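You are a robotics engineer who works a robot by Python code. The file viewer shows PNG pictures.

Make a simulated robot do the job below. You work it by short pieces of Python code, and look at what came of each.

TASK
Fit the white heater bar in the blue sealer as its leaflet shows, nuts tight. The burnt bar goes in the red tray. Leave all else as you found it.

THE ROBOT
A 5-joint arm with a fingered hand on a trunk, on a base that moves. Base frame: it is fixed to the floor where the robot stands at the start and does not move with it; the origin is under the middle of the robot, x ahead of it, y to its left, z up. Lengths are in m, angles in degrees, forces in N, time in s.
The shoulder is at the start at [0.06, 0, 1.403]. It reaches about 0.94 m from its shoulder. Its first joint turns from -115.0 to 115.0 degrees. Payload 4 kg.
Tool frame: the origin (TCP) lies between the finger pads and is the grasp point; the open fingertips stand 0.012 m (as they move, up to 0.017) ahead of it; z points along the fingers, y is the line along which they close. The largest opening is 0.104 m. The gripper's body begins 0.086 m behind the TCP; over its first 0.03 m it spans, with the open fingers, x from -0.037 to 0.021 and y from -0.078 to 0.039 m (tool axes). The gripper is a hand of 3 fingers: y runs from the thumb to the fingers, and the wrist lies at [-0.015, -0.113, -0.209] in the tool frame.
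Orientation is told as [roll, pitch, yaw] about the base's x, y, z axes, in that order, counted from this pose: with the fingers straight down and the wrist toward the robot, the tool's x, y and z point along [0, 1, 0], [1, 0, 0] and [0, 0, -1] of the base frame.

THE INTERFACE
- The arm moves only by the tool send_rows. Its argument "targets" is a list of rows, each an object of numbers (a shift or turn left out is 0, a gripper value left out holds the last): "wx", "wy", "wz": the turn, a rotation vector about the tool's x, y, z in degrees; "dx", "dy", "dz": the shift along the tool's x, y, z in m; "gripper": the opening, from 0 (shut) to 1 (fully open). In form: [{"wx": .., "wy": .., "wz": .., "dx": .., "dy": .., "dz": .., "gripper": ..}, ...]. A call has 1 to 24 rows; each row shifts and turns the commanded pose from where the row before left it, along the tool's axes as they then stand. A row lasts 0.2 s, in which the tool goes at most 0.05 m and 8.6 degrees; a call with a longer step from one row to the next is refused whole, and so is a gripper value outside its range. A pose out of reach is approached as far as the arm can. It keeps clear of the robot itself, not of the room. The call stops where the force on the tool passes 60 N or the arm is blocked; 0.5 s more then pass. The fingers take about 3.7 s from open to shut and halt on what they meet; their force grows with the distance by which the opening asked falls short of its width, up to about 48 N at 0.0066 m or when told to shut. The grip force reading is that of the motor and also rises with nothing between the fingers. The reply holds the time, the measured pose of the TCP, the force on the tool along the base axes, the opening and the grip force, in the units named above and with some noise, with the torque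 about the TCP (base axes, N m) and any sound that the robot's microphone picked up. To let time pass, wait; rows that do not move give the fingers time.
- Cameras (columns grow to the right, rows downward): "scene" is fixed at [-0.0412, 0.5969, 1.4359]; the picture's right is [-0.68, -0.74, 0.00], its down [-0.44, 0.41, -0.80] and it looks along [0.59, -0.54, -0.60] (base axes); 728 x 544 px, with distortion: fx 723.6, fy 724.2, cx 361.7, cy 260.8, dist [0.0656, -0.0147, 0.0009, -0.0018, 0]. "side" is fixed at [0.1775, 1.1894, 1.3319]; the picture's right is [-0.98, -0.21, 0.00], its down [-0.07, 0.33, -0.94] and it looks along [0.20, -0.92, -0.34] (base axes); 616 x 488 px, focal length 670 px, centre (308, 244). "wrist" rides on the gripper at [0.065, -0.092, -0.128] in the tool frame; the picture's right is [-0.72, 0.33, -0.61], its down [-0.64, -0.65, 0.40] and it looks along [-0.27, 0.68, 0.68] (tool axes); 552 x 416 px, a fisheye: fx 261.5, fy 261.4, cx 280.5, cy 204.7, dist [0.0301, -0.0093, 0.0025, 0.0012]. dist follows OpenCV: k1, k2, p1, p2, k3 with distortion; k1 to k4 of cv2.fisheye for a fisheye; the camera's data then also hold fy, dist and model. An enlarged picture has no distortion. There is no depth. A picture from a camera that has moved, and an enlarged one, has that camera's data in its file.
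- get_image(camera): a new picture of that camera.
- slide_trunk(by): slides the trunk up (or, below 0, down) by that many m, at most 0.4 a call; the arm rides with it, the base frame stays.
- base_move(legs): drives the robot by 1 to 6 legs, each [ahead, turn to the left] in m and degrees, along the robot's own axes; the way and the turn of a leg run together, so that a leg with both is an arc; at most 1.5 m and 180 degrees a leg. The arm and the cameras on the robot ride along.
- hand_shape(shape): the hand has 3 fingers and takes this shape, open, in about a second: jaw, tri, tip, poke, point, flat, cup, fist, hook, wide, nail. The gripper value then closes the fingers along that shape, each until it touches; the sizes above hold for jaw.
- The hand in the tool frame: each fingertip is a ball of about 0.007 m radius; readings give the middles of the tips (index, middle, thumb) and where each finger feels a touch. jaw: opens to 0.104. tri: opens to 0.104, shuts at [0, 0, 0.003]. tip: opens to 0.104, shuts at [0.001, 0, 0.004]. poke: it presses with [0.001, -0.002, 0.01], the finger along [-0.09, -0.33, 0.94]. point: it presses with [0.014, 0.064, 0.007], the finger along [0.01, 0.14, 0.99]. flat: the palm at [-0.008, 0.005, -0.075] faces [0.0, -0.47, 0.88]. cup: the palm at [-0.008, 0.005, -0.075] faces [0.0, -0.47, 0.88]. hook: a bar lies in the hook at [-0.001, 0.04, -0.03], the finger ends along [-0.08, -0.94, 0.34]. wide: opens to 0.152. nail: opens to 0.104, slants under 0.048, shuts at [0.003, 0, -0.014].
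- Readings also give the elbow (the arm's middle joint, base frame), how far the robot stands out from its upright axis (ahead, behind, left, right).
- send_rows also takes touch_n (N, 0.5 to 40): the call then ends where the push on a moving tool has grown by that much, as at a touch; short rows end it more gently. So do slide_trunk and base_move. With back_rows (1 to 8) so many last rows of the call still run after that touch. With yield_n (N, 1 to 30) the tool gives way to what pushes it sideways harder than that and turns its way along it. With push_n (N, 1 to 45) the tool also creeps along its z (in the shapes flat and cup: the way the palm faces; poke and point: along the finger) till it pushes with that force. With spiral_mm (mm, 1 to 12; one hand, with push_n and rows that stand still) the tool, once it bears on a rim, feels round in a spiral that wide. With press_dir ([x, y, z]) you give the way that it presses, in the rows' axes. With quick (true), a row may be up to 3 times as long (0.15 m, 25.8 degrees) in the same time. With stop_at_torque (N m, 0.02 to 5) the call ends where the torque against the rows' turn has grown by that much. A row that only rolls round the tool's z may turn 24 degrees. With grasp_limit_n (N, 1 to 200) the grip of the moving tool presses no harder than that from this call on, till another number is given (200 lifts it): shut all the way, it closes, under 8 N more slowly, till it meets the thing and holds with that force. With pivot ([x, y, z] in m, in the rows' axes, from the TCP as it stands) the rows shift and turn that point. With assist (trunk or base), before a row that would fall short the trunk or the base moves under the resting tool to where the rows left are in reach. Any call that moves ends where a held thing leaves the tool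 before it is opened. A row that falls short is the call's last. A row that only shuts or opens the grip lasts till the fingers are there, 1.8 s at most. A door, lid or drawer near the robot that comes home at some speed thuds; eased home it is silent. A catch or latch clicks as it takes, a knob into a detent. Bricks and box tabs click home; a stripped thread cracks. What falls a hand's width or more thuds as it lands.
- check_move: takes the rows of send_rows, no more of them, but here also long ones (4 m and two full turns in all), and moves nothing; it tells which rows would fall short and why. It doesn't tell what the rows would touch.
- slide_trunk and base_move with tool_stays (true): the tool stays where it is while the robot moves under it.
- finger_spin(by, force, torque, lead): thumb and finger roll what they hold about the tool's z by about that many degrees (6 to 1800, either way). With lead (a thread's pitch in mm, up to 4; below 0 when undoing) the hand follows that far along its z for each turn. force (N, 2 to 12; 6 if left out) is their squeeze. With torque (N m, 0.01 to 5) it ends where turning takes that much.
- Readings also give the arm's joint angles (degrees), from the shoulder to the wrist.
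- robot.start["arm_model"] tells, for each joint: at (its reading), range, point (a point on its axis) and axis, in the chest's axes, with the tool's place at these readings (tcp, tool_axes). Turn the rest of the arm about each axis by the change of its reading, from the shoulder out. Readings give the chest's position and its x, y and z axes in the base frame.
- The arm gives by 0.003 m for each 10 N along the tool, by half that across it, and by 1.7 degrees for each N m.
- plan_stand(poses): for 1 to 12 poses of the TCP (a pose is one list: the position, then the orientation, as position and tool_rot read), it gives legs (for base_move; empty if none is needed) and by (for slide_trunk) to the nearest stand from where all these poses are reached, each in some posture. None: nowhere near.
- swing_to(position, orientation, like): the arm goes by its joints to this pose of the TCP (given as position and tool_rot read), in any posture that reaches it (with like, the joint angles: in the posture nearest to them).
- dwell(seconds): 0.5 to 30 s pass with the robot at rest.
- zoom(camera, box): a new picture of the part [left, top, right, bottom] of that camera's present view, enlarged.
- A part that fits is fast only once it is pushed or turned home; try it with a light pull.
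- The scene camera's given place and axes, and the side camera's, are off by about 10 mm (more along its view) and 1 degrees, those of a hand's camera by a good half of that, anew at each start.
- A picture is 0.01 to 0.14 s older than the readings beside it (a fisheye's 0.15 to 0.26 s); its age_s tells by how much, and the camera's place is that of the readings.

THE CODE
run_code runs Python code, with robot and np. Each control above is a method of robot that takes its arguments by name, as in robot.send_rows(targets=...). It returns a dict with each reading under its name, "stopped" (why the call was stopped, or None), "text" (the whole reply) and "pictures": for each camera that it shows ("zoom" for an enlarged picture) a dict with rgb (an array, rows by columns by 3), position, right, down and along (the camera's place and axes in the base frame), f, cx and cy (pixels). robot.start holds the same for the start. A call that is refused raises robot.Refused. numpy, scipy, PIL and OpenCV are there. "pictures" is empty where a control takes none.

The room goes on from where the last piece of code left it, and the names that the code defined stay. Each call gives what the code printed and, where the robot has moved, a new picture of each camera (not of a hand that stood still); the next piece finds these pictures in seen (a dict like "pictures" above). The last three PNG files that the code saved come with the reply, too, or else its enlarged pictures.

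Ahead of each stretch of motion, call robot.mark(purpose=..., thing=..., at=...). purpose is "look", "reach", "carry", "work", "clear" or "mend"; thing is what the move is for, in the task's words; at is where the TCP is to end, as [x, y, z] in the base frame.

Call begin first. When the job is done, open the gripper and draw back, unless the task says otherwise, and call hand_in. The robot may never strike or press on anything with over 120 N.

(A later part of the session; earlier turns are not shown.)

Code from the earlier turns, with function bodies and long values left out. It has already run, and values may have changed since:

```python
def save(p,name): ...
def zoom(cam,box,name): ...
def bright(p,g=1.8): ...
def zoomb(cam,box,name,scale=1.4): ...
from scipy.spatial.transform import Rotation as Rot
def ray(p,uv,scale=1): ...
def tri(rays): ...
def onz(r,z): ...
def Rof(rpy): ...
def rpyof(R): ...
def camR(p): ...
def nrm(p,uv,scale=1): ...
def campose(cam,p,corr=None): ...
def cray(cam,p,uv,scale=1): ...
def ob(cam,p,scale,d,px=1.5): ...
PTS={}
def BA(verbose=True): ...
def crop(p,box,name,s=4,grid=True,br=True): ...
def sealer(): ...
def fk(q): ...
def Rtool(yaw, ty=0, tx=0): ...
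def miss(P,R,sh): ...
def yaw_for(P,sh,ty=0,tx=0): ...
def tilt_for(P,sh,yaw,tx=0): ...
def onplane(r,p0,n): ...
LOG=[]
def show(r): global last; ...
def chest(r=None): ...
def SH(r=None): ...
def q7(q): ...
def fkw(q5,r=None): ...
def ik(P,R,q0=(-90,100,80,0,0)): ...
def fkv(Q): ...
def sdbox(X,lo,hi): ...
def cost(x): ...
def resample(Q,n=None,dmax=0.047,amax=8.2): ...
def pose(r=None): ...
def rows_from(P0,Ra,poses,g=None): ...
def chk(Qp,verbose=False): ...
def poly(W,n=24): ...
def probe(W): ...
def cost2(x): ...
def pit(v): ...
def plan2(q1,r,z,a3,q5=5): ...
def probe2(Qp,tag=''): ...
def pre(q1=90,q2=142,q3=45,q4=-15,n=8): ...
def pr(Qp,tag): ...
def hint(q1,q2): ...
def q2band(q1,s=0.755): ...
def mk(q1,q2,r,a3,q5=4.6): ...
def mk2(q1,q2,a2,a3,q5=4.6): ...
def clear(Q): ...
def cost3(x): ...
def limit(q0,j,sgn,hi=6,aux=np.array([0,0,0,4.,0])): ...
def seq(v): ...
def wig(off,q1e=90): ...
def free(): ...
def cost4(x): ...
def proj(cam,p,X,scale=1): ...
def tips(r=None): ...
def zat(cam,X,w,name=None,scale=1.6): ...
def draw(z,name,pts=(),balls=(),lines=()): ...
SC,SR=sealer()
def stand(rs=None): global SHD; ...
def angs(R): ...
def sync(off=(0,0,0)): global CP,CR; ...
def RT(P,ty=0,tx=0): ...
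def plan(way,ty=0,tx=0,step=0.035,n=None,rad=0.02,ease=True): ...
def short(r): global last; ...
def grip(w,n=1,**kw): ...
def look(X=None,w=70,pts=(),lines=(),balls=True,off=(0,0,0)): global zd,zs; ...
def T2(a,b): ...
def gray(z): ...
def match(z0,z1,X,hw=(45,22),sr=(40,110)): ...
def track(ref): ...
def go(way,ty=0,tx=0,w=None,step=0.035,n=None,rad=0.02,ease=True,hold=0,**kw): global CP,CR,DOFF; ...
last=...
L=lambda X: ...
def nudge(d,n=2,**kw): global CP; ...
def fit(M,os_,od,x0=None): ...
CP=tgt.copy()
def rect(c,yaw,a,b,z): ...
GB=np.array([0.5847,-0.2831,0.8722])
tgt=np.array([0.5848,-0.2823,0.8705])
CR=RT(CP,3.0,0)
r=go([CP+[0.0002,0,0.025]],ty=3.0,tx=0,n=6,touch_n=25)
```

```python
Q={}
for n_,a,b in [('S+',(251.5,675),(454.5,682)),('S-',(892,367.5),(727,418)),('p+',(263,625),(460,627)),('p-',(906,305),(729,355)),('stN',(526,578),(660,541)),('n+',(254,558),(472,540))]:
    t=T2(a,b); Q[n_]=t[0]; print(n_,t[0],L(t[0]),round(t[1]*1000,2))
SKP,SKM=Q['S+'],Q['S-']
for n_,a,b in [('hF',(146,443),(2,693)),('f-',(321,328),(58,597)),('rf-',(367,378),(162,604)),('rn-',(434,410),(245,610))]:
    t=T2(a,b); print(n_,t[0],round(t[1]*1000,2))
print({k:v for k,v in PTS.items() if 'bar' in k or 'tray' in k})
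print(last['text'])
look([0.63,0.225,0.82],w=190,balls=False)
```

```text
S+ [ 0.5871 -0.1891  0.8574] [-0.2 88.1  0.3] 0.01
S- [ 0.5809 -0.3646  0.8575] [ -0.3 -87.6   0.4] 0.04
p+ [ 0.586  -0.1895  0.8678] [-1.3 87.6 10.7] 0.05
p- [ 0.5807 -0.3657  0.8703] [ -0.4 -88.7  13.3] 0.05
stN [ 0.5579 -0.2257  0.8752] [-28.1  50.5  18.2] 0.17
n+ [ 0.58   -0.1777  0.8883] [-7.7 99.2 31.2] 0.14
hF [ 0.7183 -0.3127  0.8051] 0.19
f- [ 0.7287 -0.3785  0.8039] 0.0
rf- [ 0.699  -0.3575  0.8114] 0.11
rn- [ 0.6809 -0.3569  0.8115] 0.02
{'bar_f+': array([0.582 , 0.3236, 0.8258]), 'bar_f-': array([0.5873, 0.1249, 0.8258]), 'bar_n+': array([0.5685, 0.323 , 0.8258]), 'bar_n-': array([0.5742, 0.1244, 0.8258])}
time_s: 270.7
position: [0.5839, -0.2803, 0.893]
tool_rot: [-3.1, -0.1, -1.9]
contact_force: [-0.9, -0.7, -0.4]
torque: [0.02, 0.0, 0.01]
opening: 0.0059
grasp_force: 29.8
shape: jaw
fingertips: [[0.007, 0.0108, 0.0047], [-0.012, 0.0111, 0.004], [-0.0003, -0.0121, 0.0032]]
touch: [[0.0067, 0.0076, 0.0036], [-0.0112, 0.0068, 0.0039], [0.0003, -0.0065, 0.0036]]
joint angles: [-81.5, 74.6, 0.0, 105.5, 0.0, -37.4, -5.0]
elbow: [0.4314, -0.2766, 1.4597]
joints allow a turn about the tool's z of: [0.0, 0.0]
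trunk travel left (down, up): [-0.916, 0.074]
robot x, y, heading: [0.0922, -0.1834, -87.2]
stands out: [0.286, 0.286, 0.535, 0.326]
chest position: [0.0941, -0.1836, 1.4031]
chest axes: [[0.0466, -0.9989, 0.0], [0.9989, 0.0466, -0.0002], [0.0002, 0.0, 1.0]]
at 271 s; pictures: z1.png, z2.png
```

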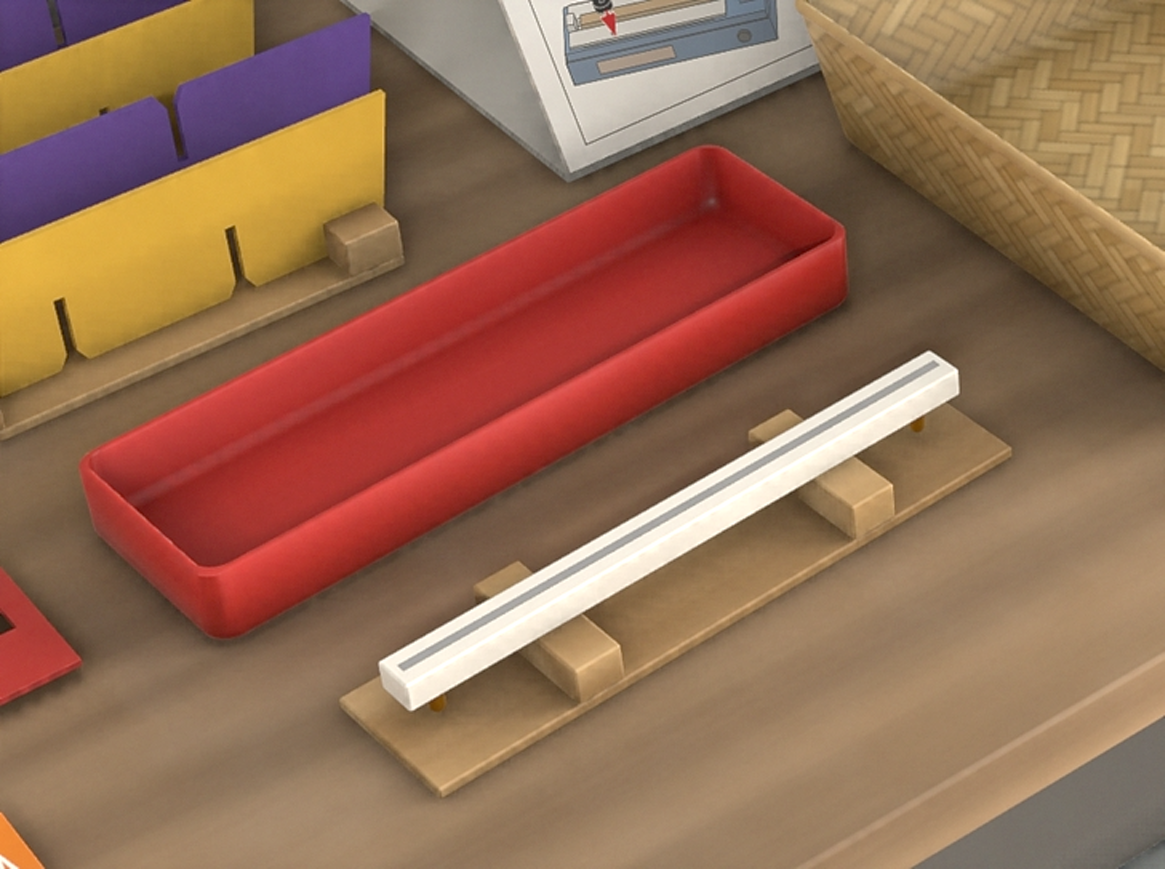

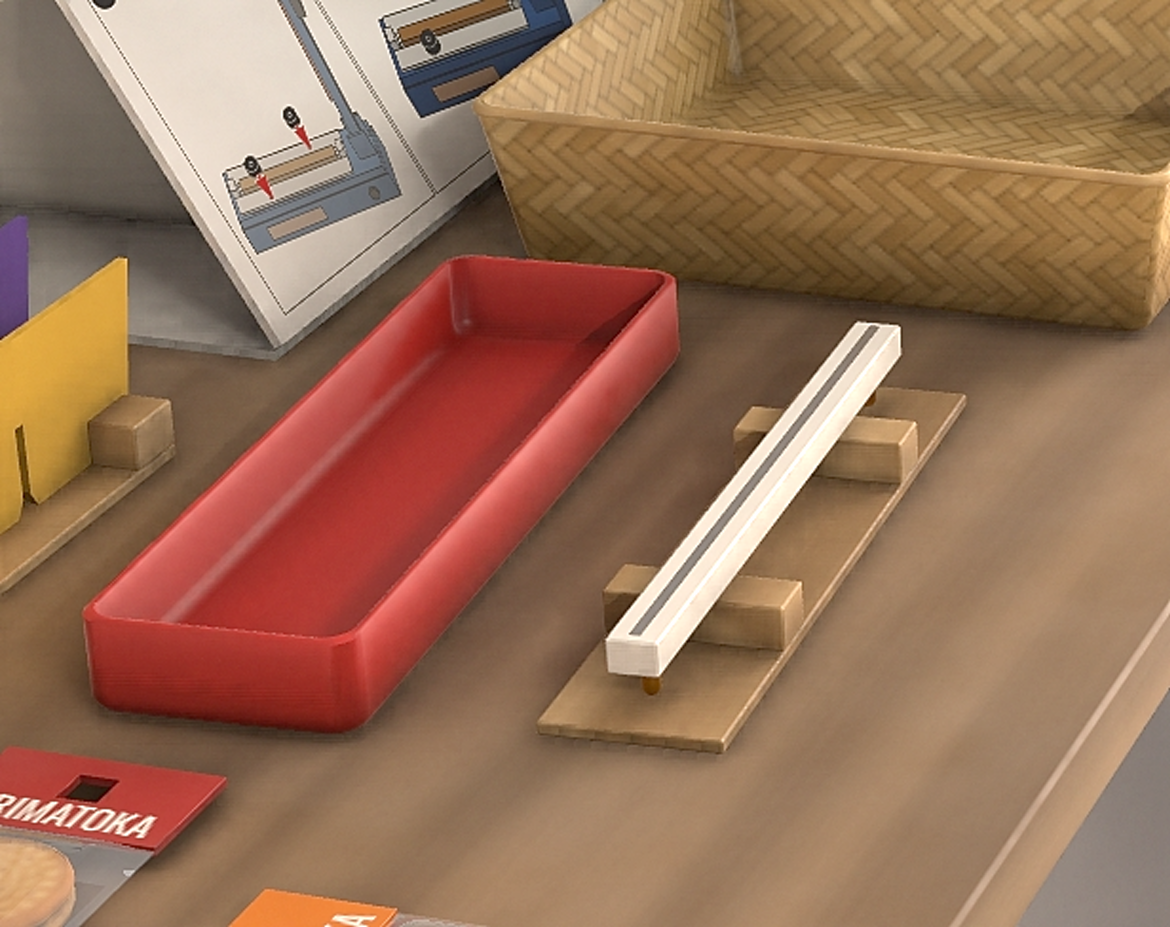

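```python
for n_,a,b in [('w f+',(379,662),(607,639)),('w n+',(408,683),(658,645)),('w f-',(930,350),(858,321)),('w n-',(959,370),(900,325)),('w n+b',(411,711),(659,676)),('t f+',(85,460),(88,610)),('t n+',(210,574),(350,643)),('t f-',(708,146),(452,257)),('t n-',(843,229),(674,273))]:
    t=T2(a,b); Q[n_]=t[0]; print(n_,t[0],round(t[1]*1000,2))
WB=np.mean([Q[k] for k in ('w f+','w n+','w f-','w n-')],0); d_=Q['w f+']+Q['w n+']-Q['w f-']-Q['w n-']; YW=np.degrees(np.arctan2(-d_[0],d_[1]))
TRY=np.mean([Q[k] for k in ('t f+','t n+','t f-','t n-')],0); d_=Q['t f+']+Q['t n+']-Q['t f-']-Q['t n-']; YT=np.degrees(np.arctan2(-d_[0],d_[1]))
print(WB,YW,TRY,YT)
SHD_S=SHD.copy(); print(SHD_S, angs(CR))
Pw=WB+[0.0005,-0.005,0.001]; Pt=np.array([TRY[0]+0.0005,TRY[1]-0.005,0.827])
for d in (0.45,0.46,0.47,0.48):
    sh=SHD+d*np.array([-0.0466,0.9989,0])
    print(d,'white ty',tilt_for(Pw,sh,YW-0.3),'tray ty',tilt_for(Pt,sh,YT-0.3),'yaw at ty3',yaw_for(Pt,sh,3))
```

```text
w f+ [0.5818 0.3238 0.8258] 0.07
w n+ [0.5691 0.3224 0.8254] 0.56
w f- [0.5871 0.1249 0.8262] 0.03
w n- [0.5742 0.1242 0.8258] 0.16
w n+b [0.5685 0.3234 0.8167] 0.02
t f+ [0.7144 0.3423 0.8269] 0.47
t n+ [0.6441 0.3404 0.8261] 0.59
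t f- [0.7235 0.1097 0.8263] 0.45
t n- [0.6525 0.1074 0.828 ] 0.43
[0.5781 0.2238 0.8258] 1.505086916462534 [0.6836 0.2249 0.8268] 2.1623908960977194
[ 0.0974 -0.2445  1.4022] (np.float64(-1.8742338152013518), np.float64(2.9999999999999916), np.float64(-1.987846675914698e-16))
0.45 white ty 0.9425081875020307 tray ty 1.3254686032065885 yaw at ty3 4.242079365886351
0.46 white ty 1.7312917181449299 tray ty 1.9870496398853796 yaw at ty3 3.300838736361197
0.47 white ty 2.51943919021464 tray ty 2.6484757393327354 yaw at ty3 2.3610954139334774
0.48 white ty 3.307100741252988 tray ty 3.309835242678474 yaw at ty3 1.4233508069844354
at 271 s; pictures: none, as the robot has not moved
```

```python
robot.mark(purpose='carry',thing='burnt bar',at=Pt.tolist())
r=go([[CP[0],CP[1],0.925],[0.7063,-0.2556,0.925]],ty=3.0,tx=0,n=7,rad=0.02)
R_before=r; sh0=SHD.copy()
def shd_of(r):
    c,Rc=chest(r); return np.array(r['position'])-Rc@fk(r['joint angles'])[0]+Rc@[0.06,0,0]
print('shd est',np.mean([shd_of(q) for q in LOG[-10:]],0),np.std([shd_of(q) for q in LOG[-10:]],0))
print('base',np.mean([q['robot x, y, heading'] for q in LOG[-10:]],0),np.std([q['robot x, y, heading'] for q in LOG[-10:]],0))
BASE_S=np.mean([q['robot x, y, heading'] for q in LOG[-20:]],0); SHE_S=np.mean([shd_of(q) for q in LOG[-20:]],0)
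r=show(robot.base_move(legs=[[-0.476,0]]))
print(shd_of(last))
```

```text
time_s: 272.6 | position: [0.7055, -0.2536, 0.9235] | tool_rot: [-3.0, 0.1, 1.9] | contact_force: [-0.3, 0.7, -0.6] | torque: [0.0, 0.01, 0.01] | opening: 0.0061 | grasp_force: 30.1 | fingertips: [[0.0047, 0.0111, 0.0043], [-0.0105, 0.011, 0.0028], [-0.0003, -0.0121, 0.0032]] | touch: [[0.0054, 0.007, 0.0042], [-0.01, 0.0073, 0.003], [0.0004, -0.0066, 0.0032]] | joint angles: [-85.2, 75.2, 0.0, 84.7, 0.0, -17.0, -5.0]
  read-cmd [-0.8  2.  -1.5] [ 0.11 -0.   -0.1 ]
shd est [ 0.0969 -0.2435  1.4033] [0.0008 0.0004 0.0007]
base [  0.0922  -0.1834 -87.2   ] [0. 0. 0.]
time_s: 275.6 | position: [0.6823, 0.2315, 0.9239] | tool_rot: [-2.9, 0.0, 2.0] | contact_force: [-0.4, -0.2, 0.1] | torque: [0.02, -0.01, 0.02] | opening: 0.0061 | grasp_force: 29.9 | shape: jaw | fingertips: [[0.004, 0.0103, 0.004], [-0.0105, 0.011, 0.0028], [-0.0003, -0.0121, 0.0032]] | touch: [[0.0042, 0.0069, 0.0041], [-0.0096, 0.007, 0.0031], [-0.0002, -0.0065, 0.0026]] | joint angles: [-85.2, 75.2, 0.0, 84.8, 0.0, -17.1, -5.0] | robot x, y, heading: [0.069, 0.3029, -87.0] | chest position: [0.0707, 0.2989, 1.4034]
[0.0754 0.2399 1.4036]
at 276 s; pictures: scene, wrist, side
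```

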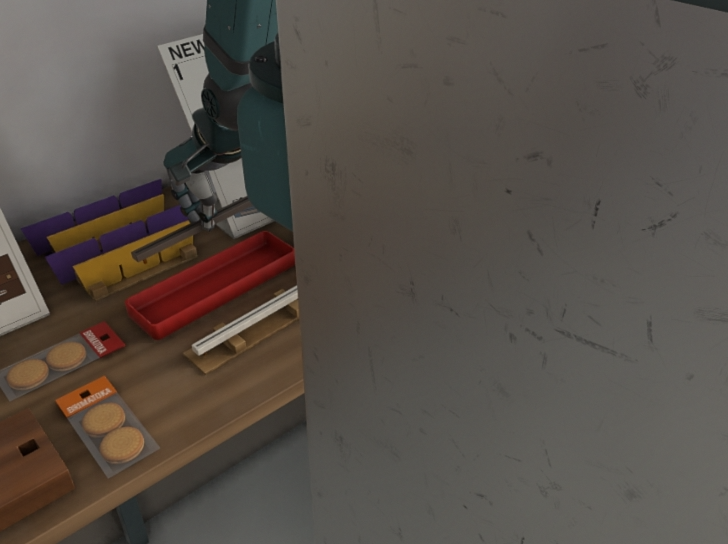

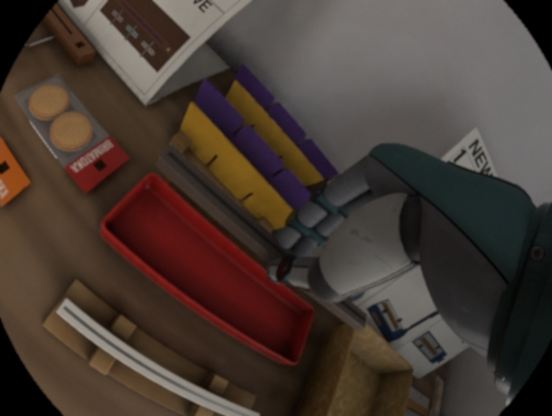

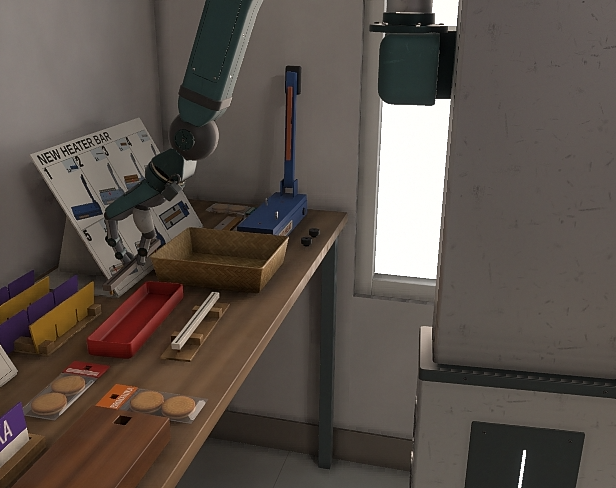

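```python
def rebase(d,dh):
    global CP,CR,SHD
    Rz=Rot.from_euler('z',dh,degrees=True).as_matrix()
    P1=CP+d; SHD=P1+Rz@(SHD-CP); CP=P1; CR=Rz@CR
rebase(np.array([-0.0232,0.4851,0]),0.1); print(CP,SHD,angs(CR),angs(RT(CP,3,0)))
look([0.68,0.225,0.87],w=190,balls=True)
```

```text
[0.6831 0.2295 0.925 ] [0.0741 0.2396 1.4022] (np.float64(1.8922223287938402), np.float64(3.0000000000000044), np.float64(-1.987846675914698e-16)) (np.float64(1.8922223287938427), np.float64(3.0000000000000044), np.float64(-1.987846675914698e-16))
at 276 s; pictures: z1.png, z2.png
```

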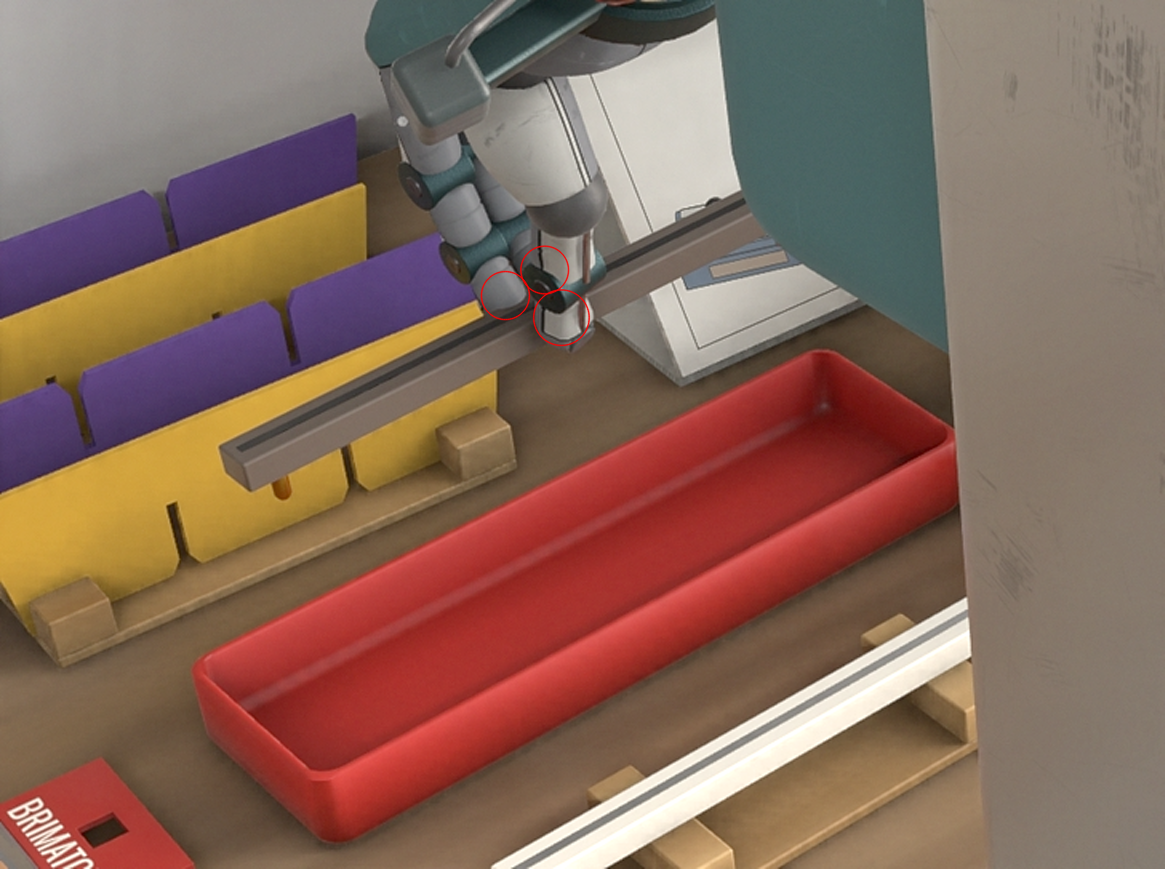

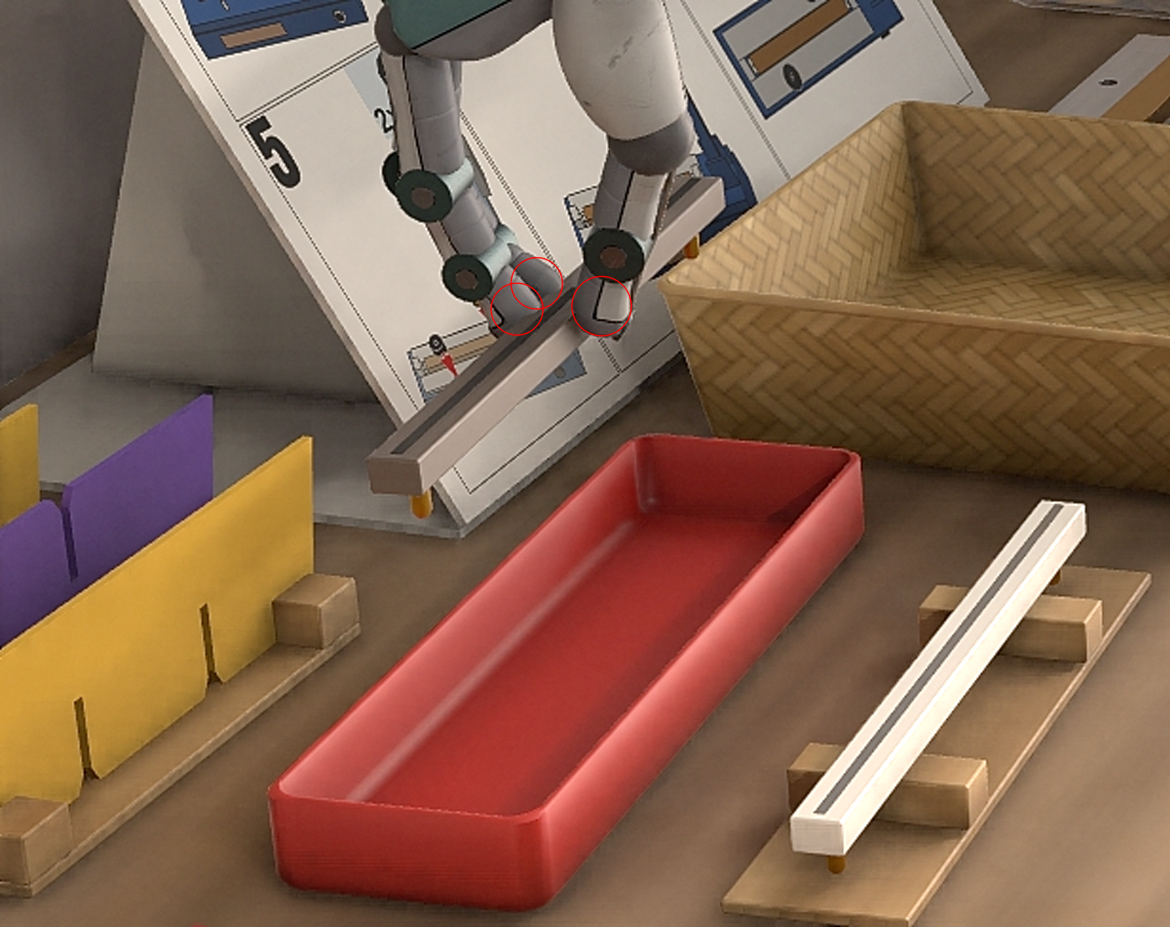

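```python
pp=T2((283,497),(422,515)); print(pp, T2((243,464),(418,461)))
cen=pp[0]+0.088*np.array([np.sin(np.radians(2.2)),-1,0]); print('bar centre',cen)
tgt=np.array([CP[0]+TRY[0]-cen[0],CP[1]+TRY[1]-cen[1],CP[2]-(pp[0][2]-0.802)]); print(tgt, angs(RT(tgt,3.0,0)))
assert abs(tgt[0]-0.685)<0.004 and abs(tgt[1]-0.221)<0.004 and abs(tgt[2]-0.828)<0.004
robot.mark(purpose='carry',thing='burnt bar',at=tgt.tolist())
r=go([tgt+[0,0,0.05],tgt+[0,0,0.006]],ty=3.0,tx=0,n=6)
r=go([tgt+[0,0,-0.002]],ty=3.0,tx=0,n=3,touch_n=2.5)
if r['stopped']: CP[:2]=tgt[:2]; CR=RT(CP,3.0,0)
look([0.68,0.225,0.83],w=150,balls=False)
```

```text
(array([0.6781, 0.32  , 0.8973]), np.float64(0.00018760801732862386)) (array([0.6712, 0.3316, 0.918 ]), np.float64(0.00010174424618843717))
bar centre [0.6814 0.232  0.8973]
[0.6853 0.2224 0.8297] (np.float64(1.2344740538451875), np.float64(2.9999999999999916), np.float64(9.93923337957349e-17))
time_s: 277.1 | position: [0.6843, 0.2226, 0.8356] | tool_rot: [-3.1, 0.1, 1.4] | contact_force: [-0.5, 0.1, -0.8] | torque: [-0.02, 0.01, -0.01] | opening: 0.0061 | grasp_force: 30.0 | fingertips: [[0.004, 0.0103, 0.004], [-0.0105, 0.011, 0.0028], [-0.0003, -0.0128, 0.003]] | touch: [[0.004, 0.0072, 0.0041], [-0.0095, 0.0074, 0.0025], [0.0004, -0.0066, 0.0024]] | joint angles: [-84.5, 90.3, 0.0, 69.4, 0.0, -16.7, -5.1]
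  read-cmd [-1.   0.2 -0.1] [ 0.17  0.1  -0.1 ]
time_s: 278.6 | position: [0.6841, 0.2232, 0.8273] | tool_rot: [-3.1, 0.2, 1.5] | contact_force: [-0.3, 0.8, 1.7] | torque: [0.01, 0.0, -0.01] | opening: 0.0061 | grasp_force: 29.7 | fingertips: [[0.004, 0.0103, 0.004], [-0.0105, 0.011, 0.0028], [-0.0003, -0.0128, 0.003]] | touch: [[0.0053, 0.0075, 0.0042], [-0.0099, 0.0073, 0.0029], [-0.0006, -0.0069, 0.0028]] | joint angles: [-84.6, 91.6, 0.0, 68.0, 0.0, -16.7, -5.1] | stopped in row 3: the force on the tool changed by as much as was asked; the commanded pose now lies on the row's line, as far along as the tool got
  (synced) stopped in row 3: the force on the tool changed by as much as was asked; the commanded pose now lies on the row's line, as far along as the tool got [0.6851 0.223  0.8274]
at 279 s; pictures: scene, wrist, side, z1.png, z2.png
```

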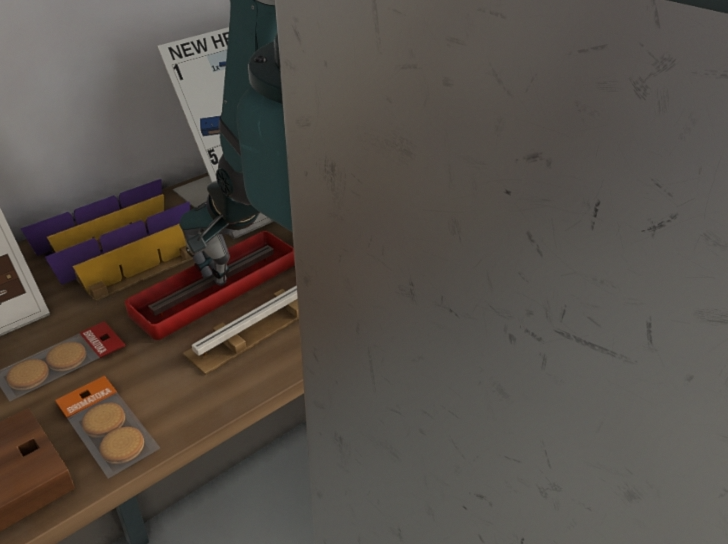

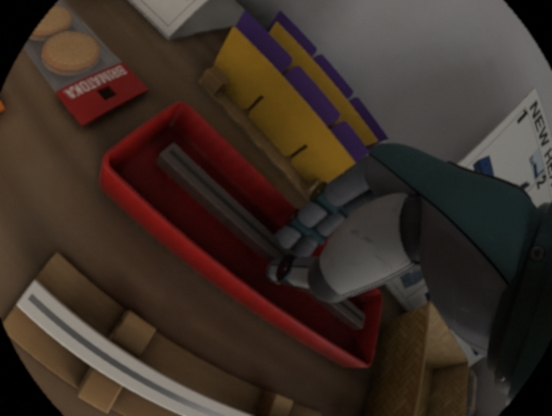

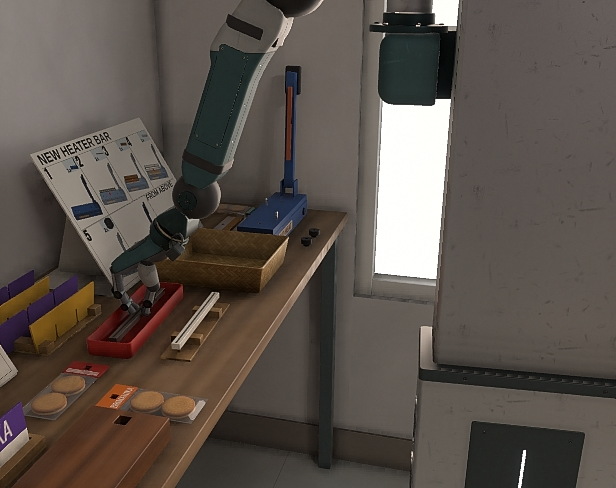

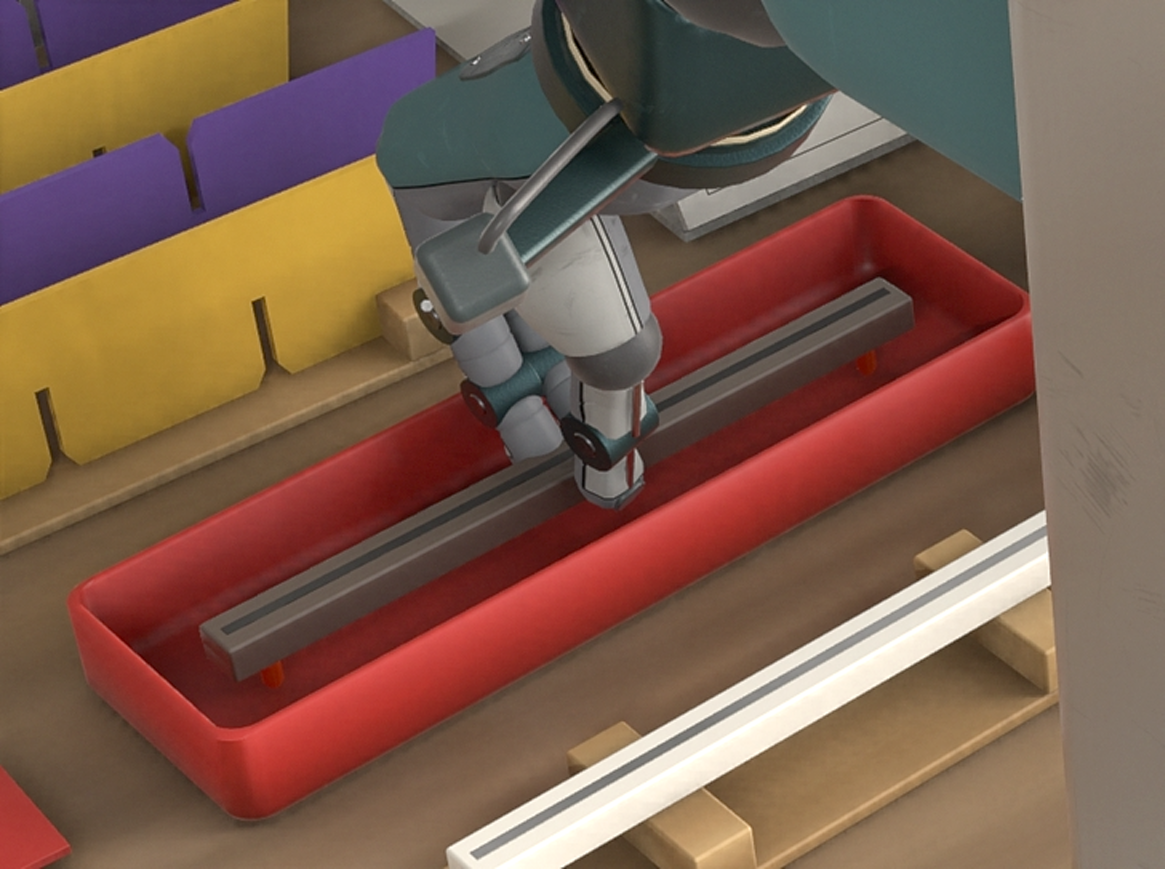

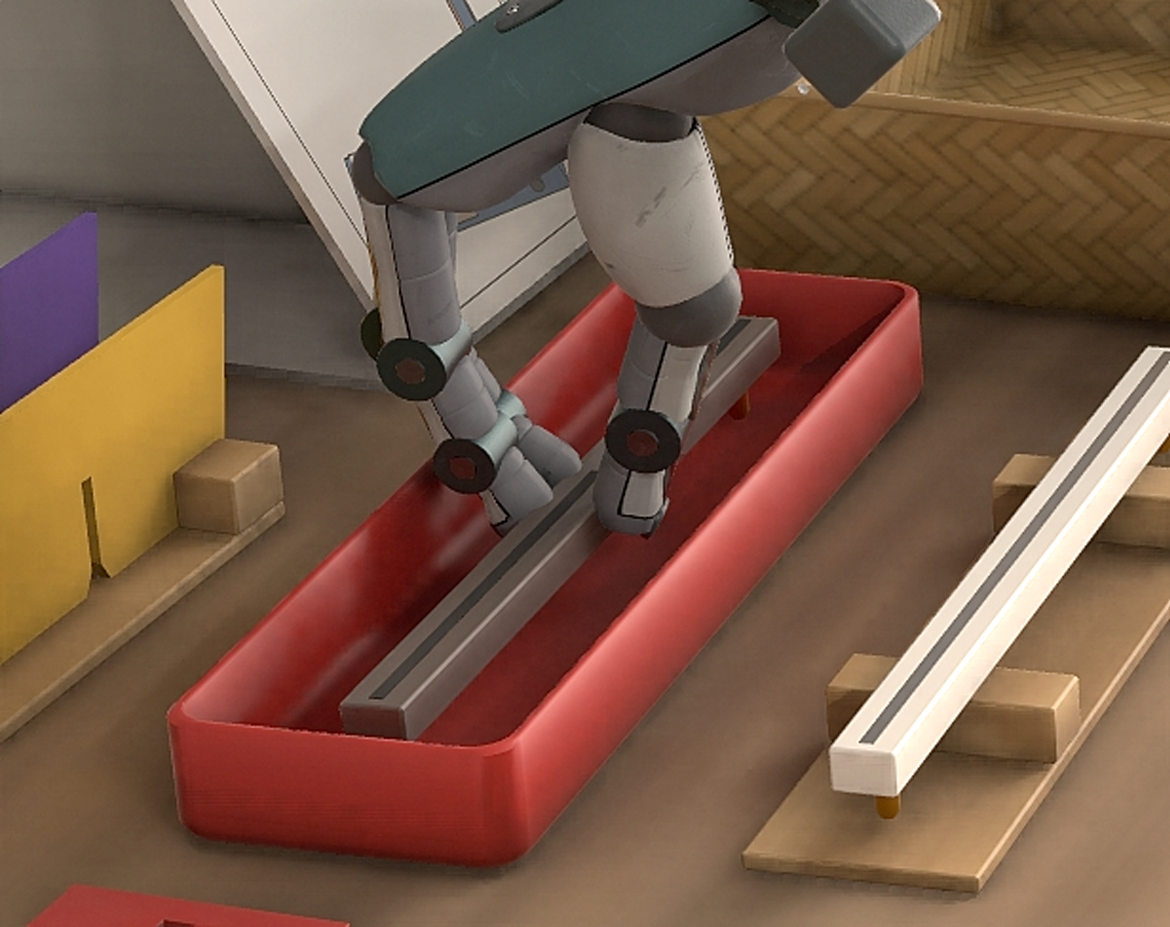

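```python
GW=np.array([0.5796,0.2213,0.8302])
print([ (t,round(yaw_for(GW,SHD,t),2)) for t in (3,3.2,3.4,3.6)])
robot.mark(purpose='clear',thing='burnt bar',at=[CP[0],CP[1],0.865])
r=grip(0.026)
robot.mark(purpose='reach',thing='white heater bar',at=GW.tolist())
r=go([[CP[0],CP[1],0.868],[GW[0],GW[1],0.868],GW+[0,0,0.012]],ty=3.3,tx=0,n=10,rad=0.016)
look(WB+[0.03,0,0.0],w=130,balls=True,pts=[WB])
print(tips()-WB)
```

```text
[(3, 0.54), (3.2, 0.83), (3.4, 1.11), (3.6, 1.4)]
time_s: 279.9 | position: [0.6841, 0.2244, 0.8276] | tool_rot: [-3.1, 0.0, 1.5] | contact_force: [-0.3, 0.3, 3.3] | mean force: [-0.41, -0.21, 1.18] | torque: [-0.03, -0.08, 0.0] | opening: 0.0291 | grasp_force: 2.6 | fingertips: [[0.0064, 0.02, 0.0037], [-0.0128, 0.0223, 0.0041], [0.0004, -0.0203, 0.0026]] | touch: [-, [-0.0109, 0.0391, 0.001], [0.0004, -0.03, -0.0006]] | joint angles: [-84.6, 91.5, 0.0, 68.2, 0.0, -16.9, -5.1]
time_s: 280.7 | position: [0.6814, 0.2245, 0.8457] | tool_rot: [-3.1, 0.1, 1.5] | contact_force: [-0.3, 1.0, -0.3] | torque: [-0.01, -0.02, -0.04] | opening: 0.0233 | grasp_force: 0.1 | fingertips: [[0.0063, 0.0178, 0.0029], [-0.0111, 0.0184, 0.0028], [-0.0008, -0.0176, 0.0025]] | joint angles: [-84.6, 88.3, 0.0, 71.8, 0.0, -17.2, -5.1] | stopped in row 2: the held thing left the tool; the commanded pose is now the measured one
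  (synced) stopped in row 2: the held thing left the tool; the commanded pose is now the measured one [0.6824 0.2243 0.8458]
[[ 0.121   0.0073  0.0166]
 [ 0.122  -0.0101  0.0177]
 [ 0.0858 -0.0007  0.0175]]
at 281 s; pictures: scene, wrist, side, z1.png, z2.png
```

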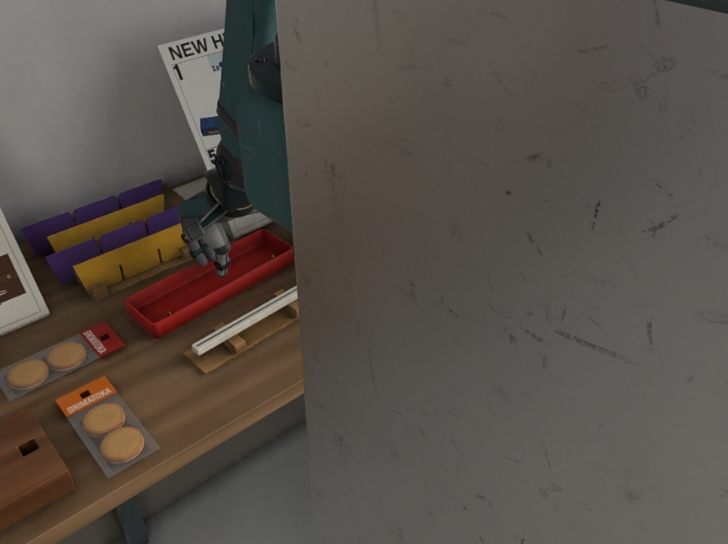

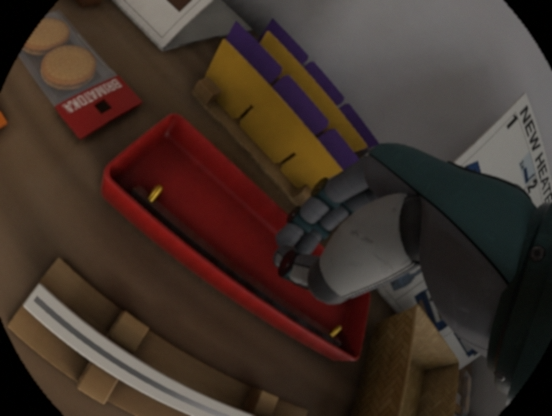

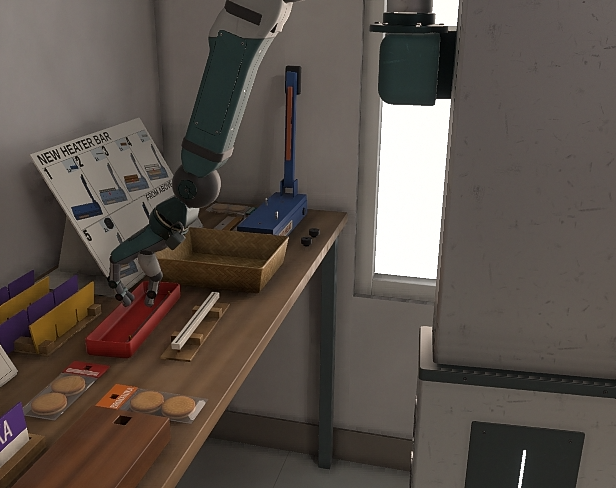

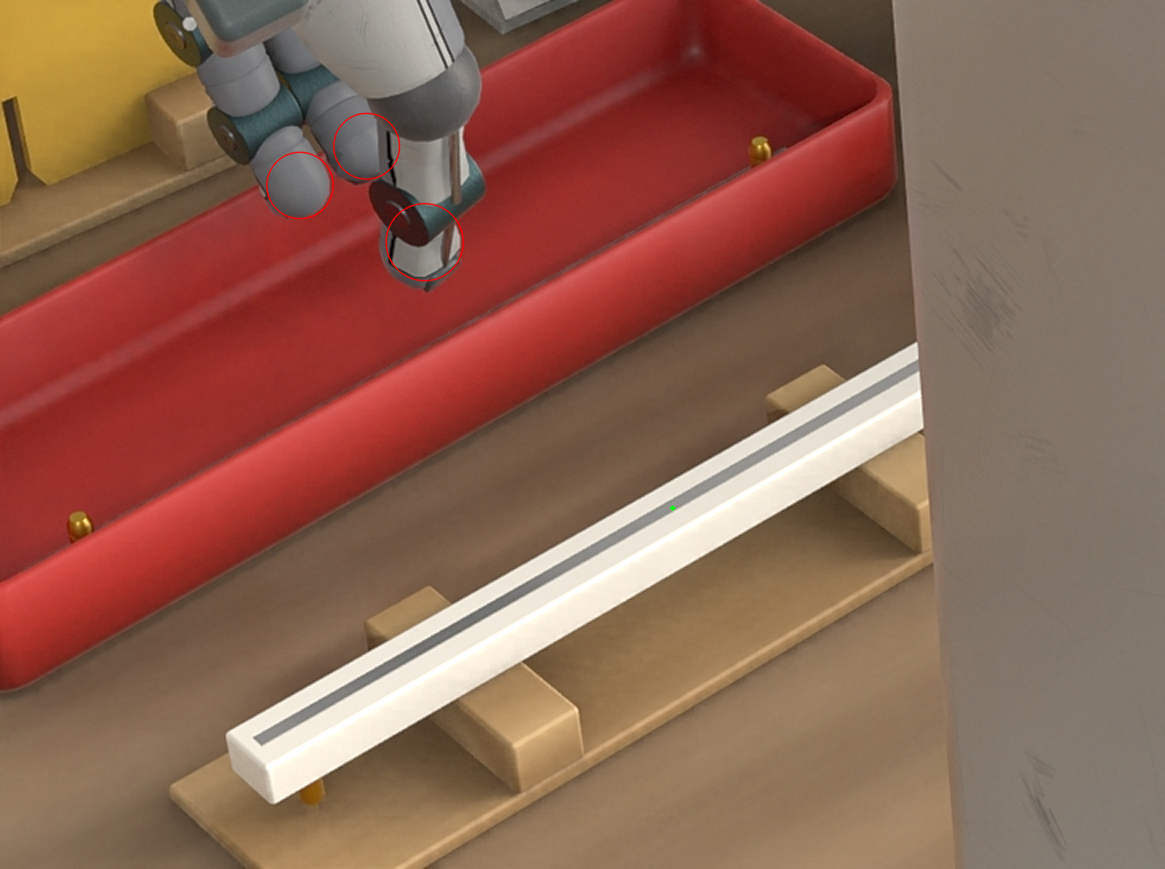

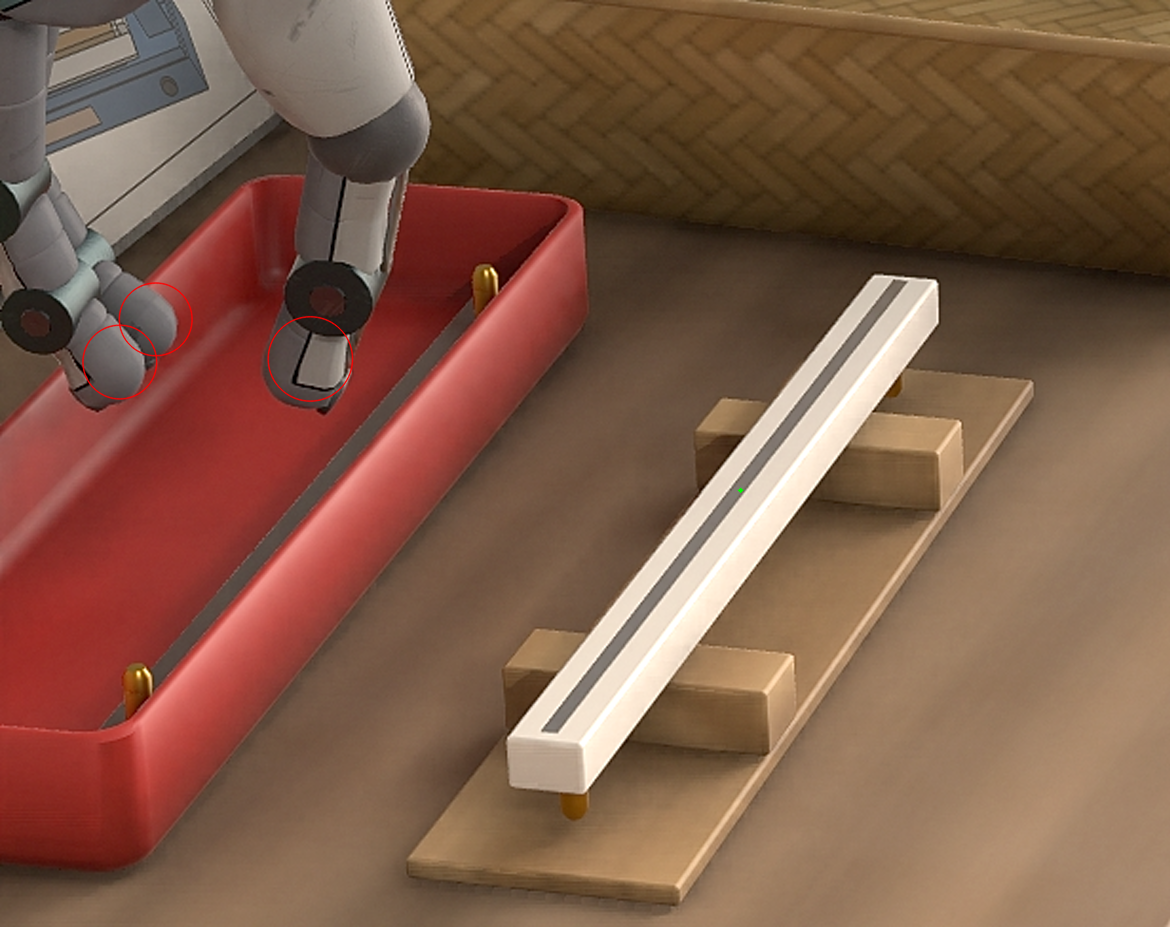

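```python
robot.mark(purpose='reach',thing='white heater bar',at=GW.tolist())
r=go([[CP[0]-0.004,CP[1],0.868],[GW[0],GW[1],0.868],GW+[0,0,0.012]],ty=3.3,tx=0,n=9,rad=0.016,w=0.027)
look(WB+[0.0,0,0.0],w=80,balls=True,pts=[WB],off=(0.001,0.001,-0.001))
print(tips()-WB)
```

```text
time_s: 283.0 | position: [0.5807, 0.221, 0.8416] | tool_rot: [-3.2, -0.4, 0.9] | contact_force: [0.4, 0.2, -0.4] | torque: [-0.03, 0.02, 0.03] | opening: 0.0278 | grasp_force: 0.0 | fingertips: [[0.0058, 0.0195, 0.0047], [-0.0103, 0.02, 0.0029], [-0.0002, -0.021, 0.0022]] | joint angles: [-83.8, 83.6, 0.0, 94.1, 0.0, -35.2, -5.3]
  read-cmd [ 1.1 -0.3 -0.6] [-0.09 -0.1   0.4 ]
[[ 0.0221  0.003   0.0109]
 [ 0.0228 -0.013   0.0136]
 [-0.0183 -0.0035  0.0134]]
at 283 s; pictures: scene, wrist, side, z1.png, z2.png
```

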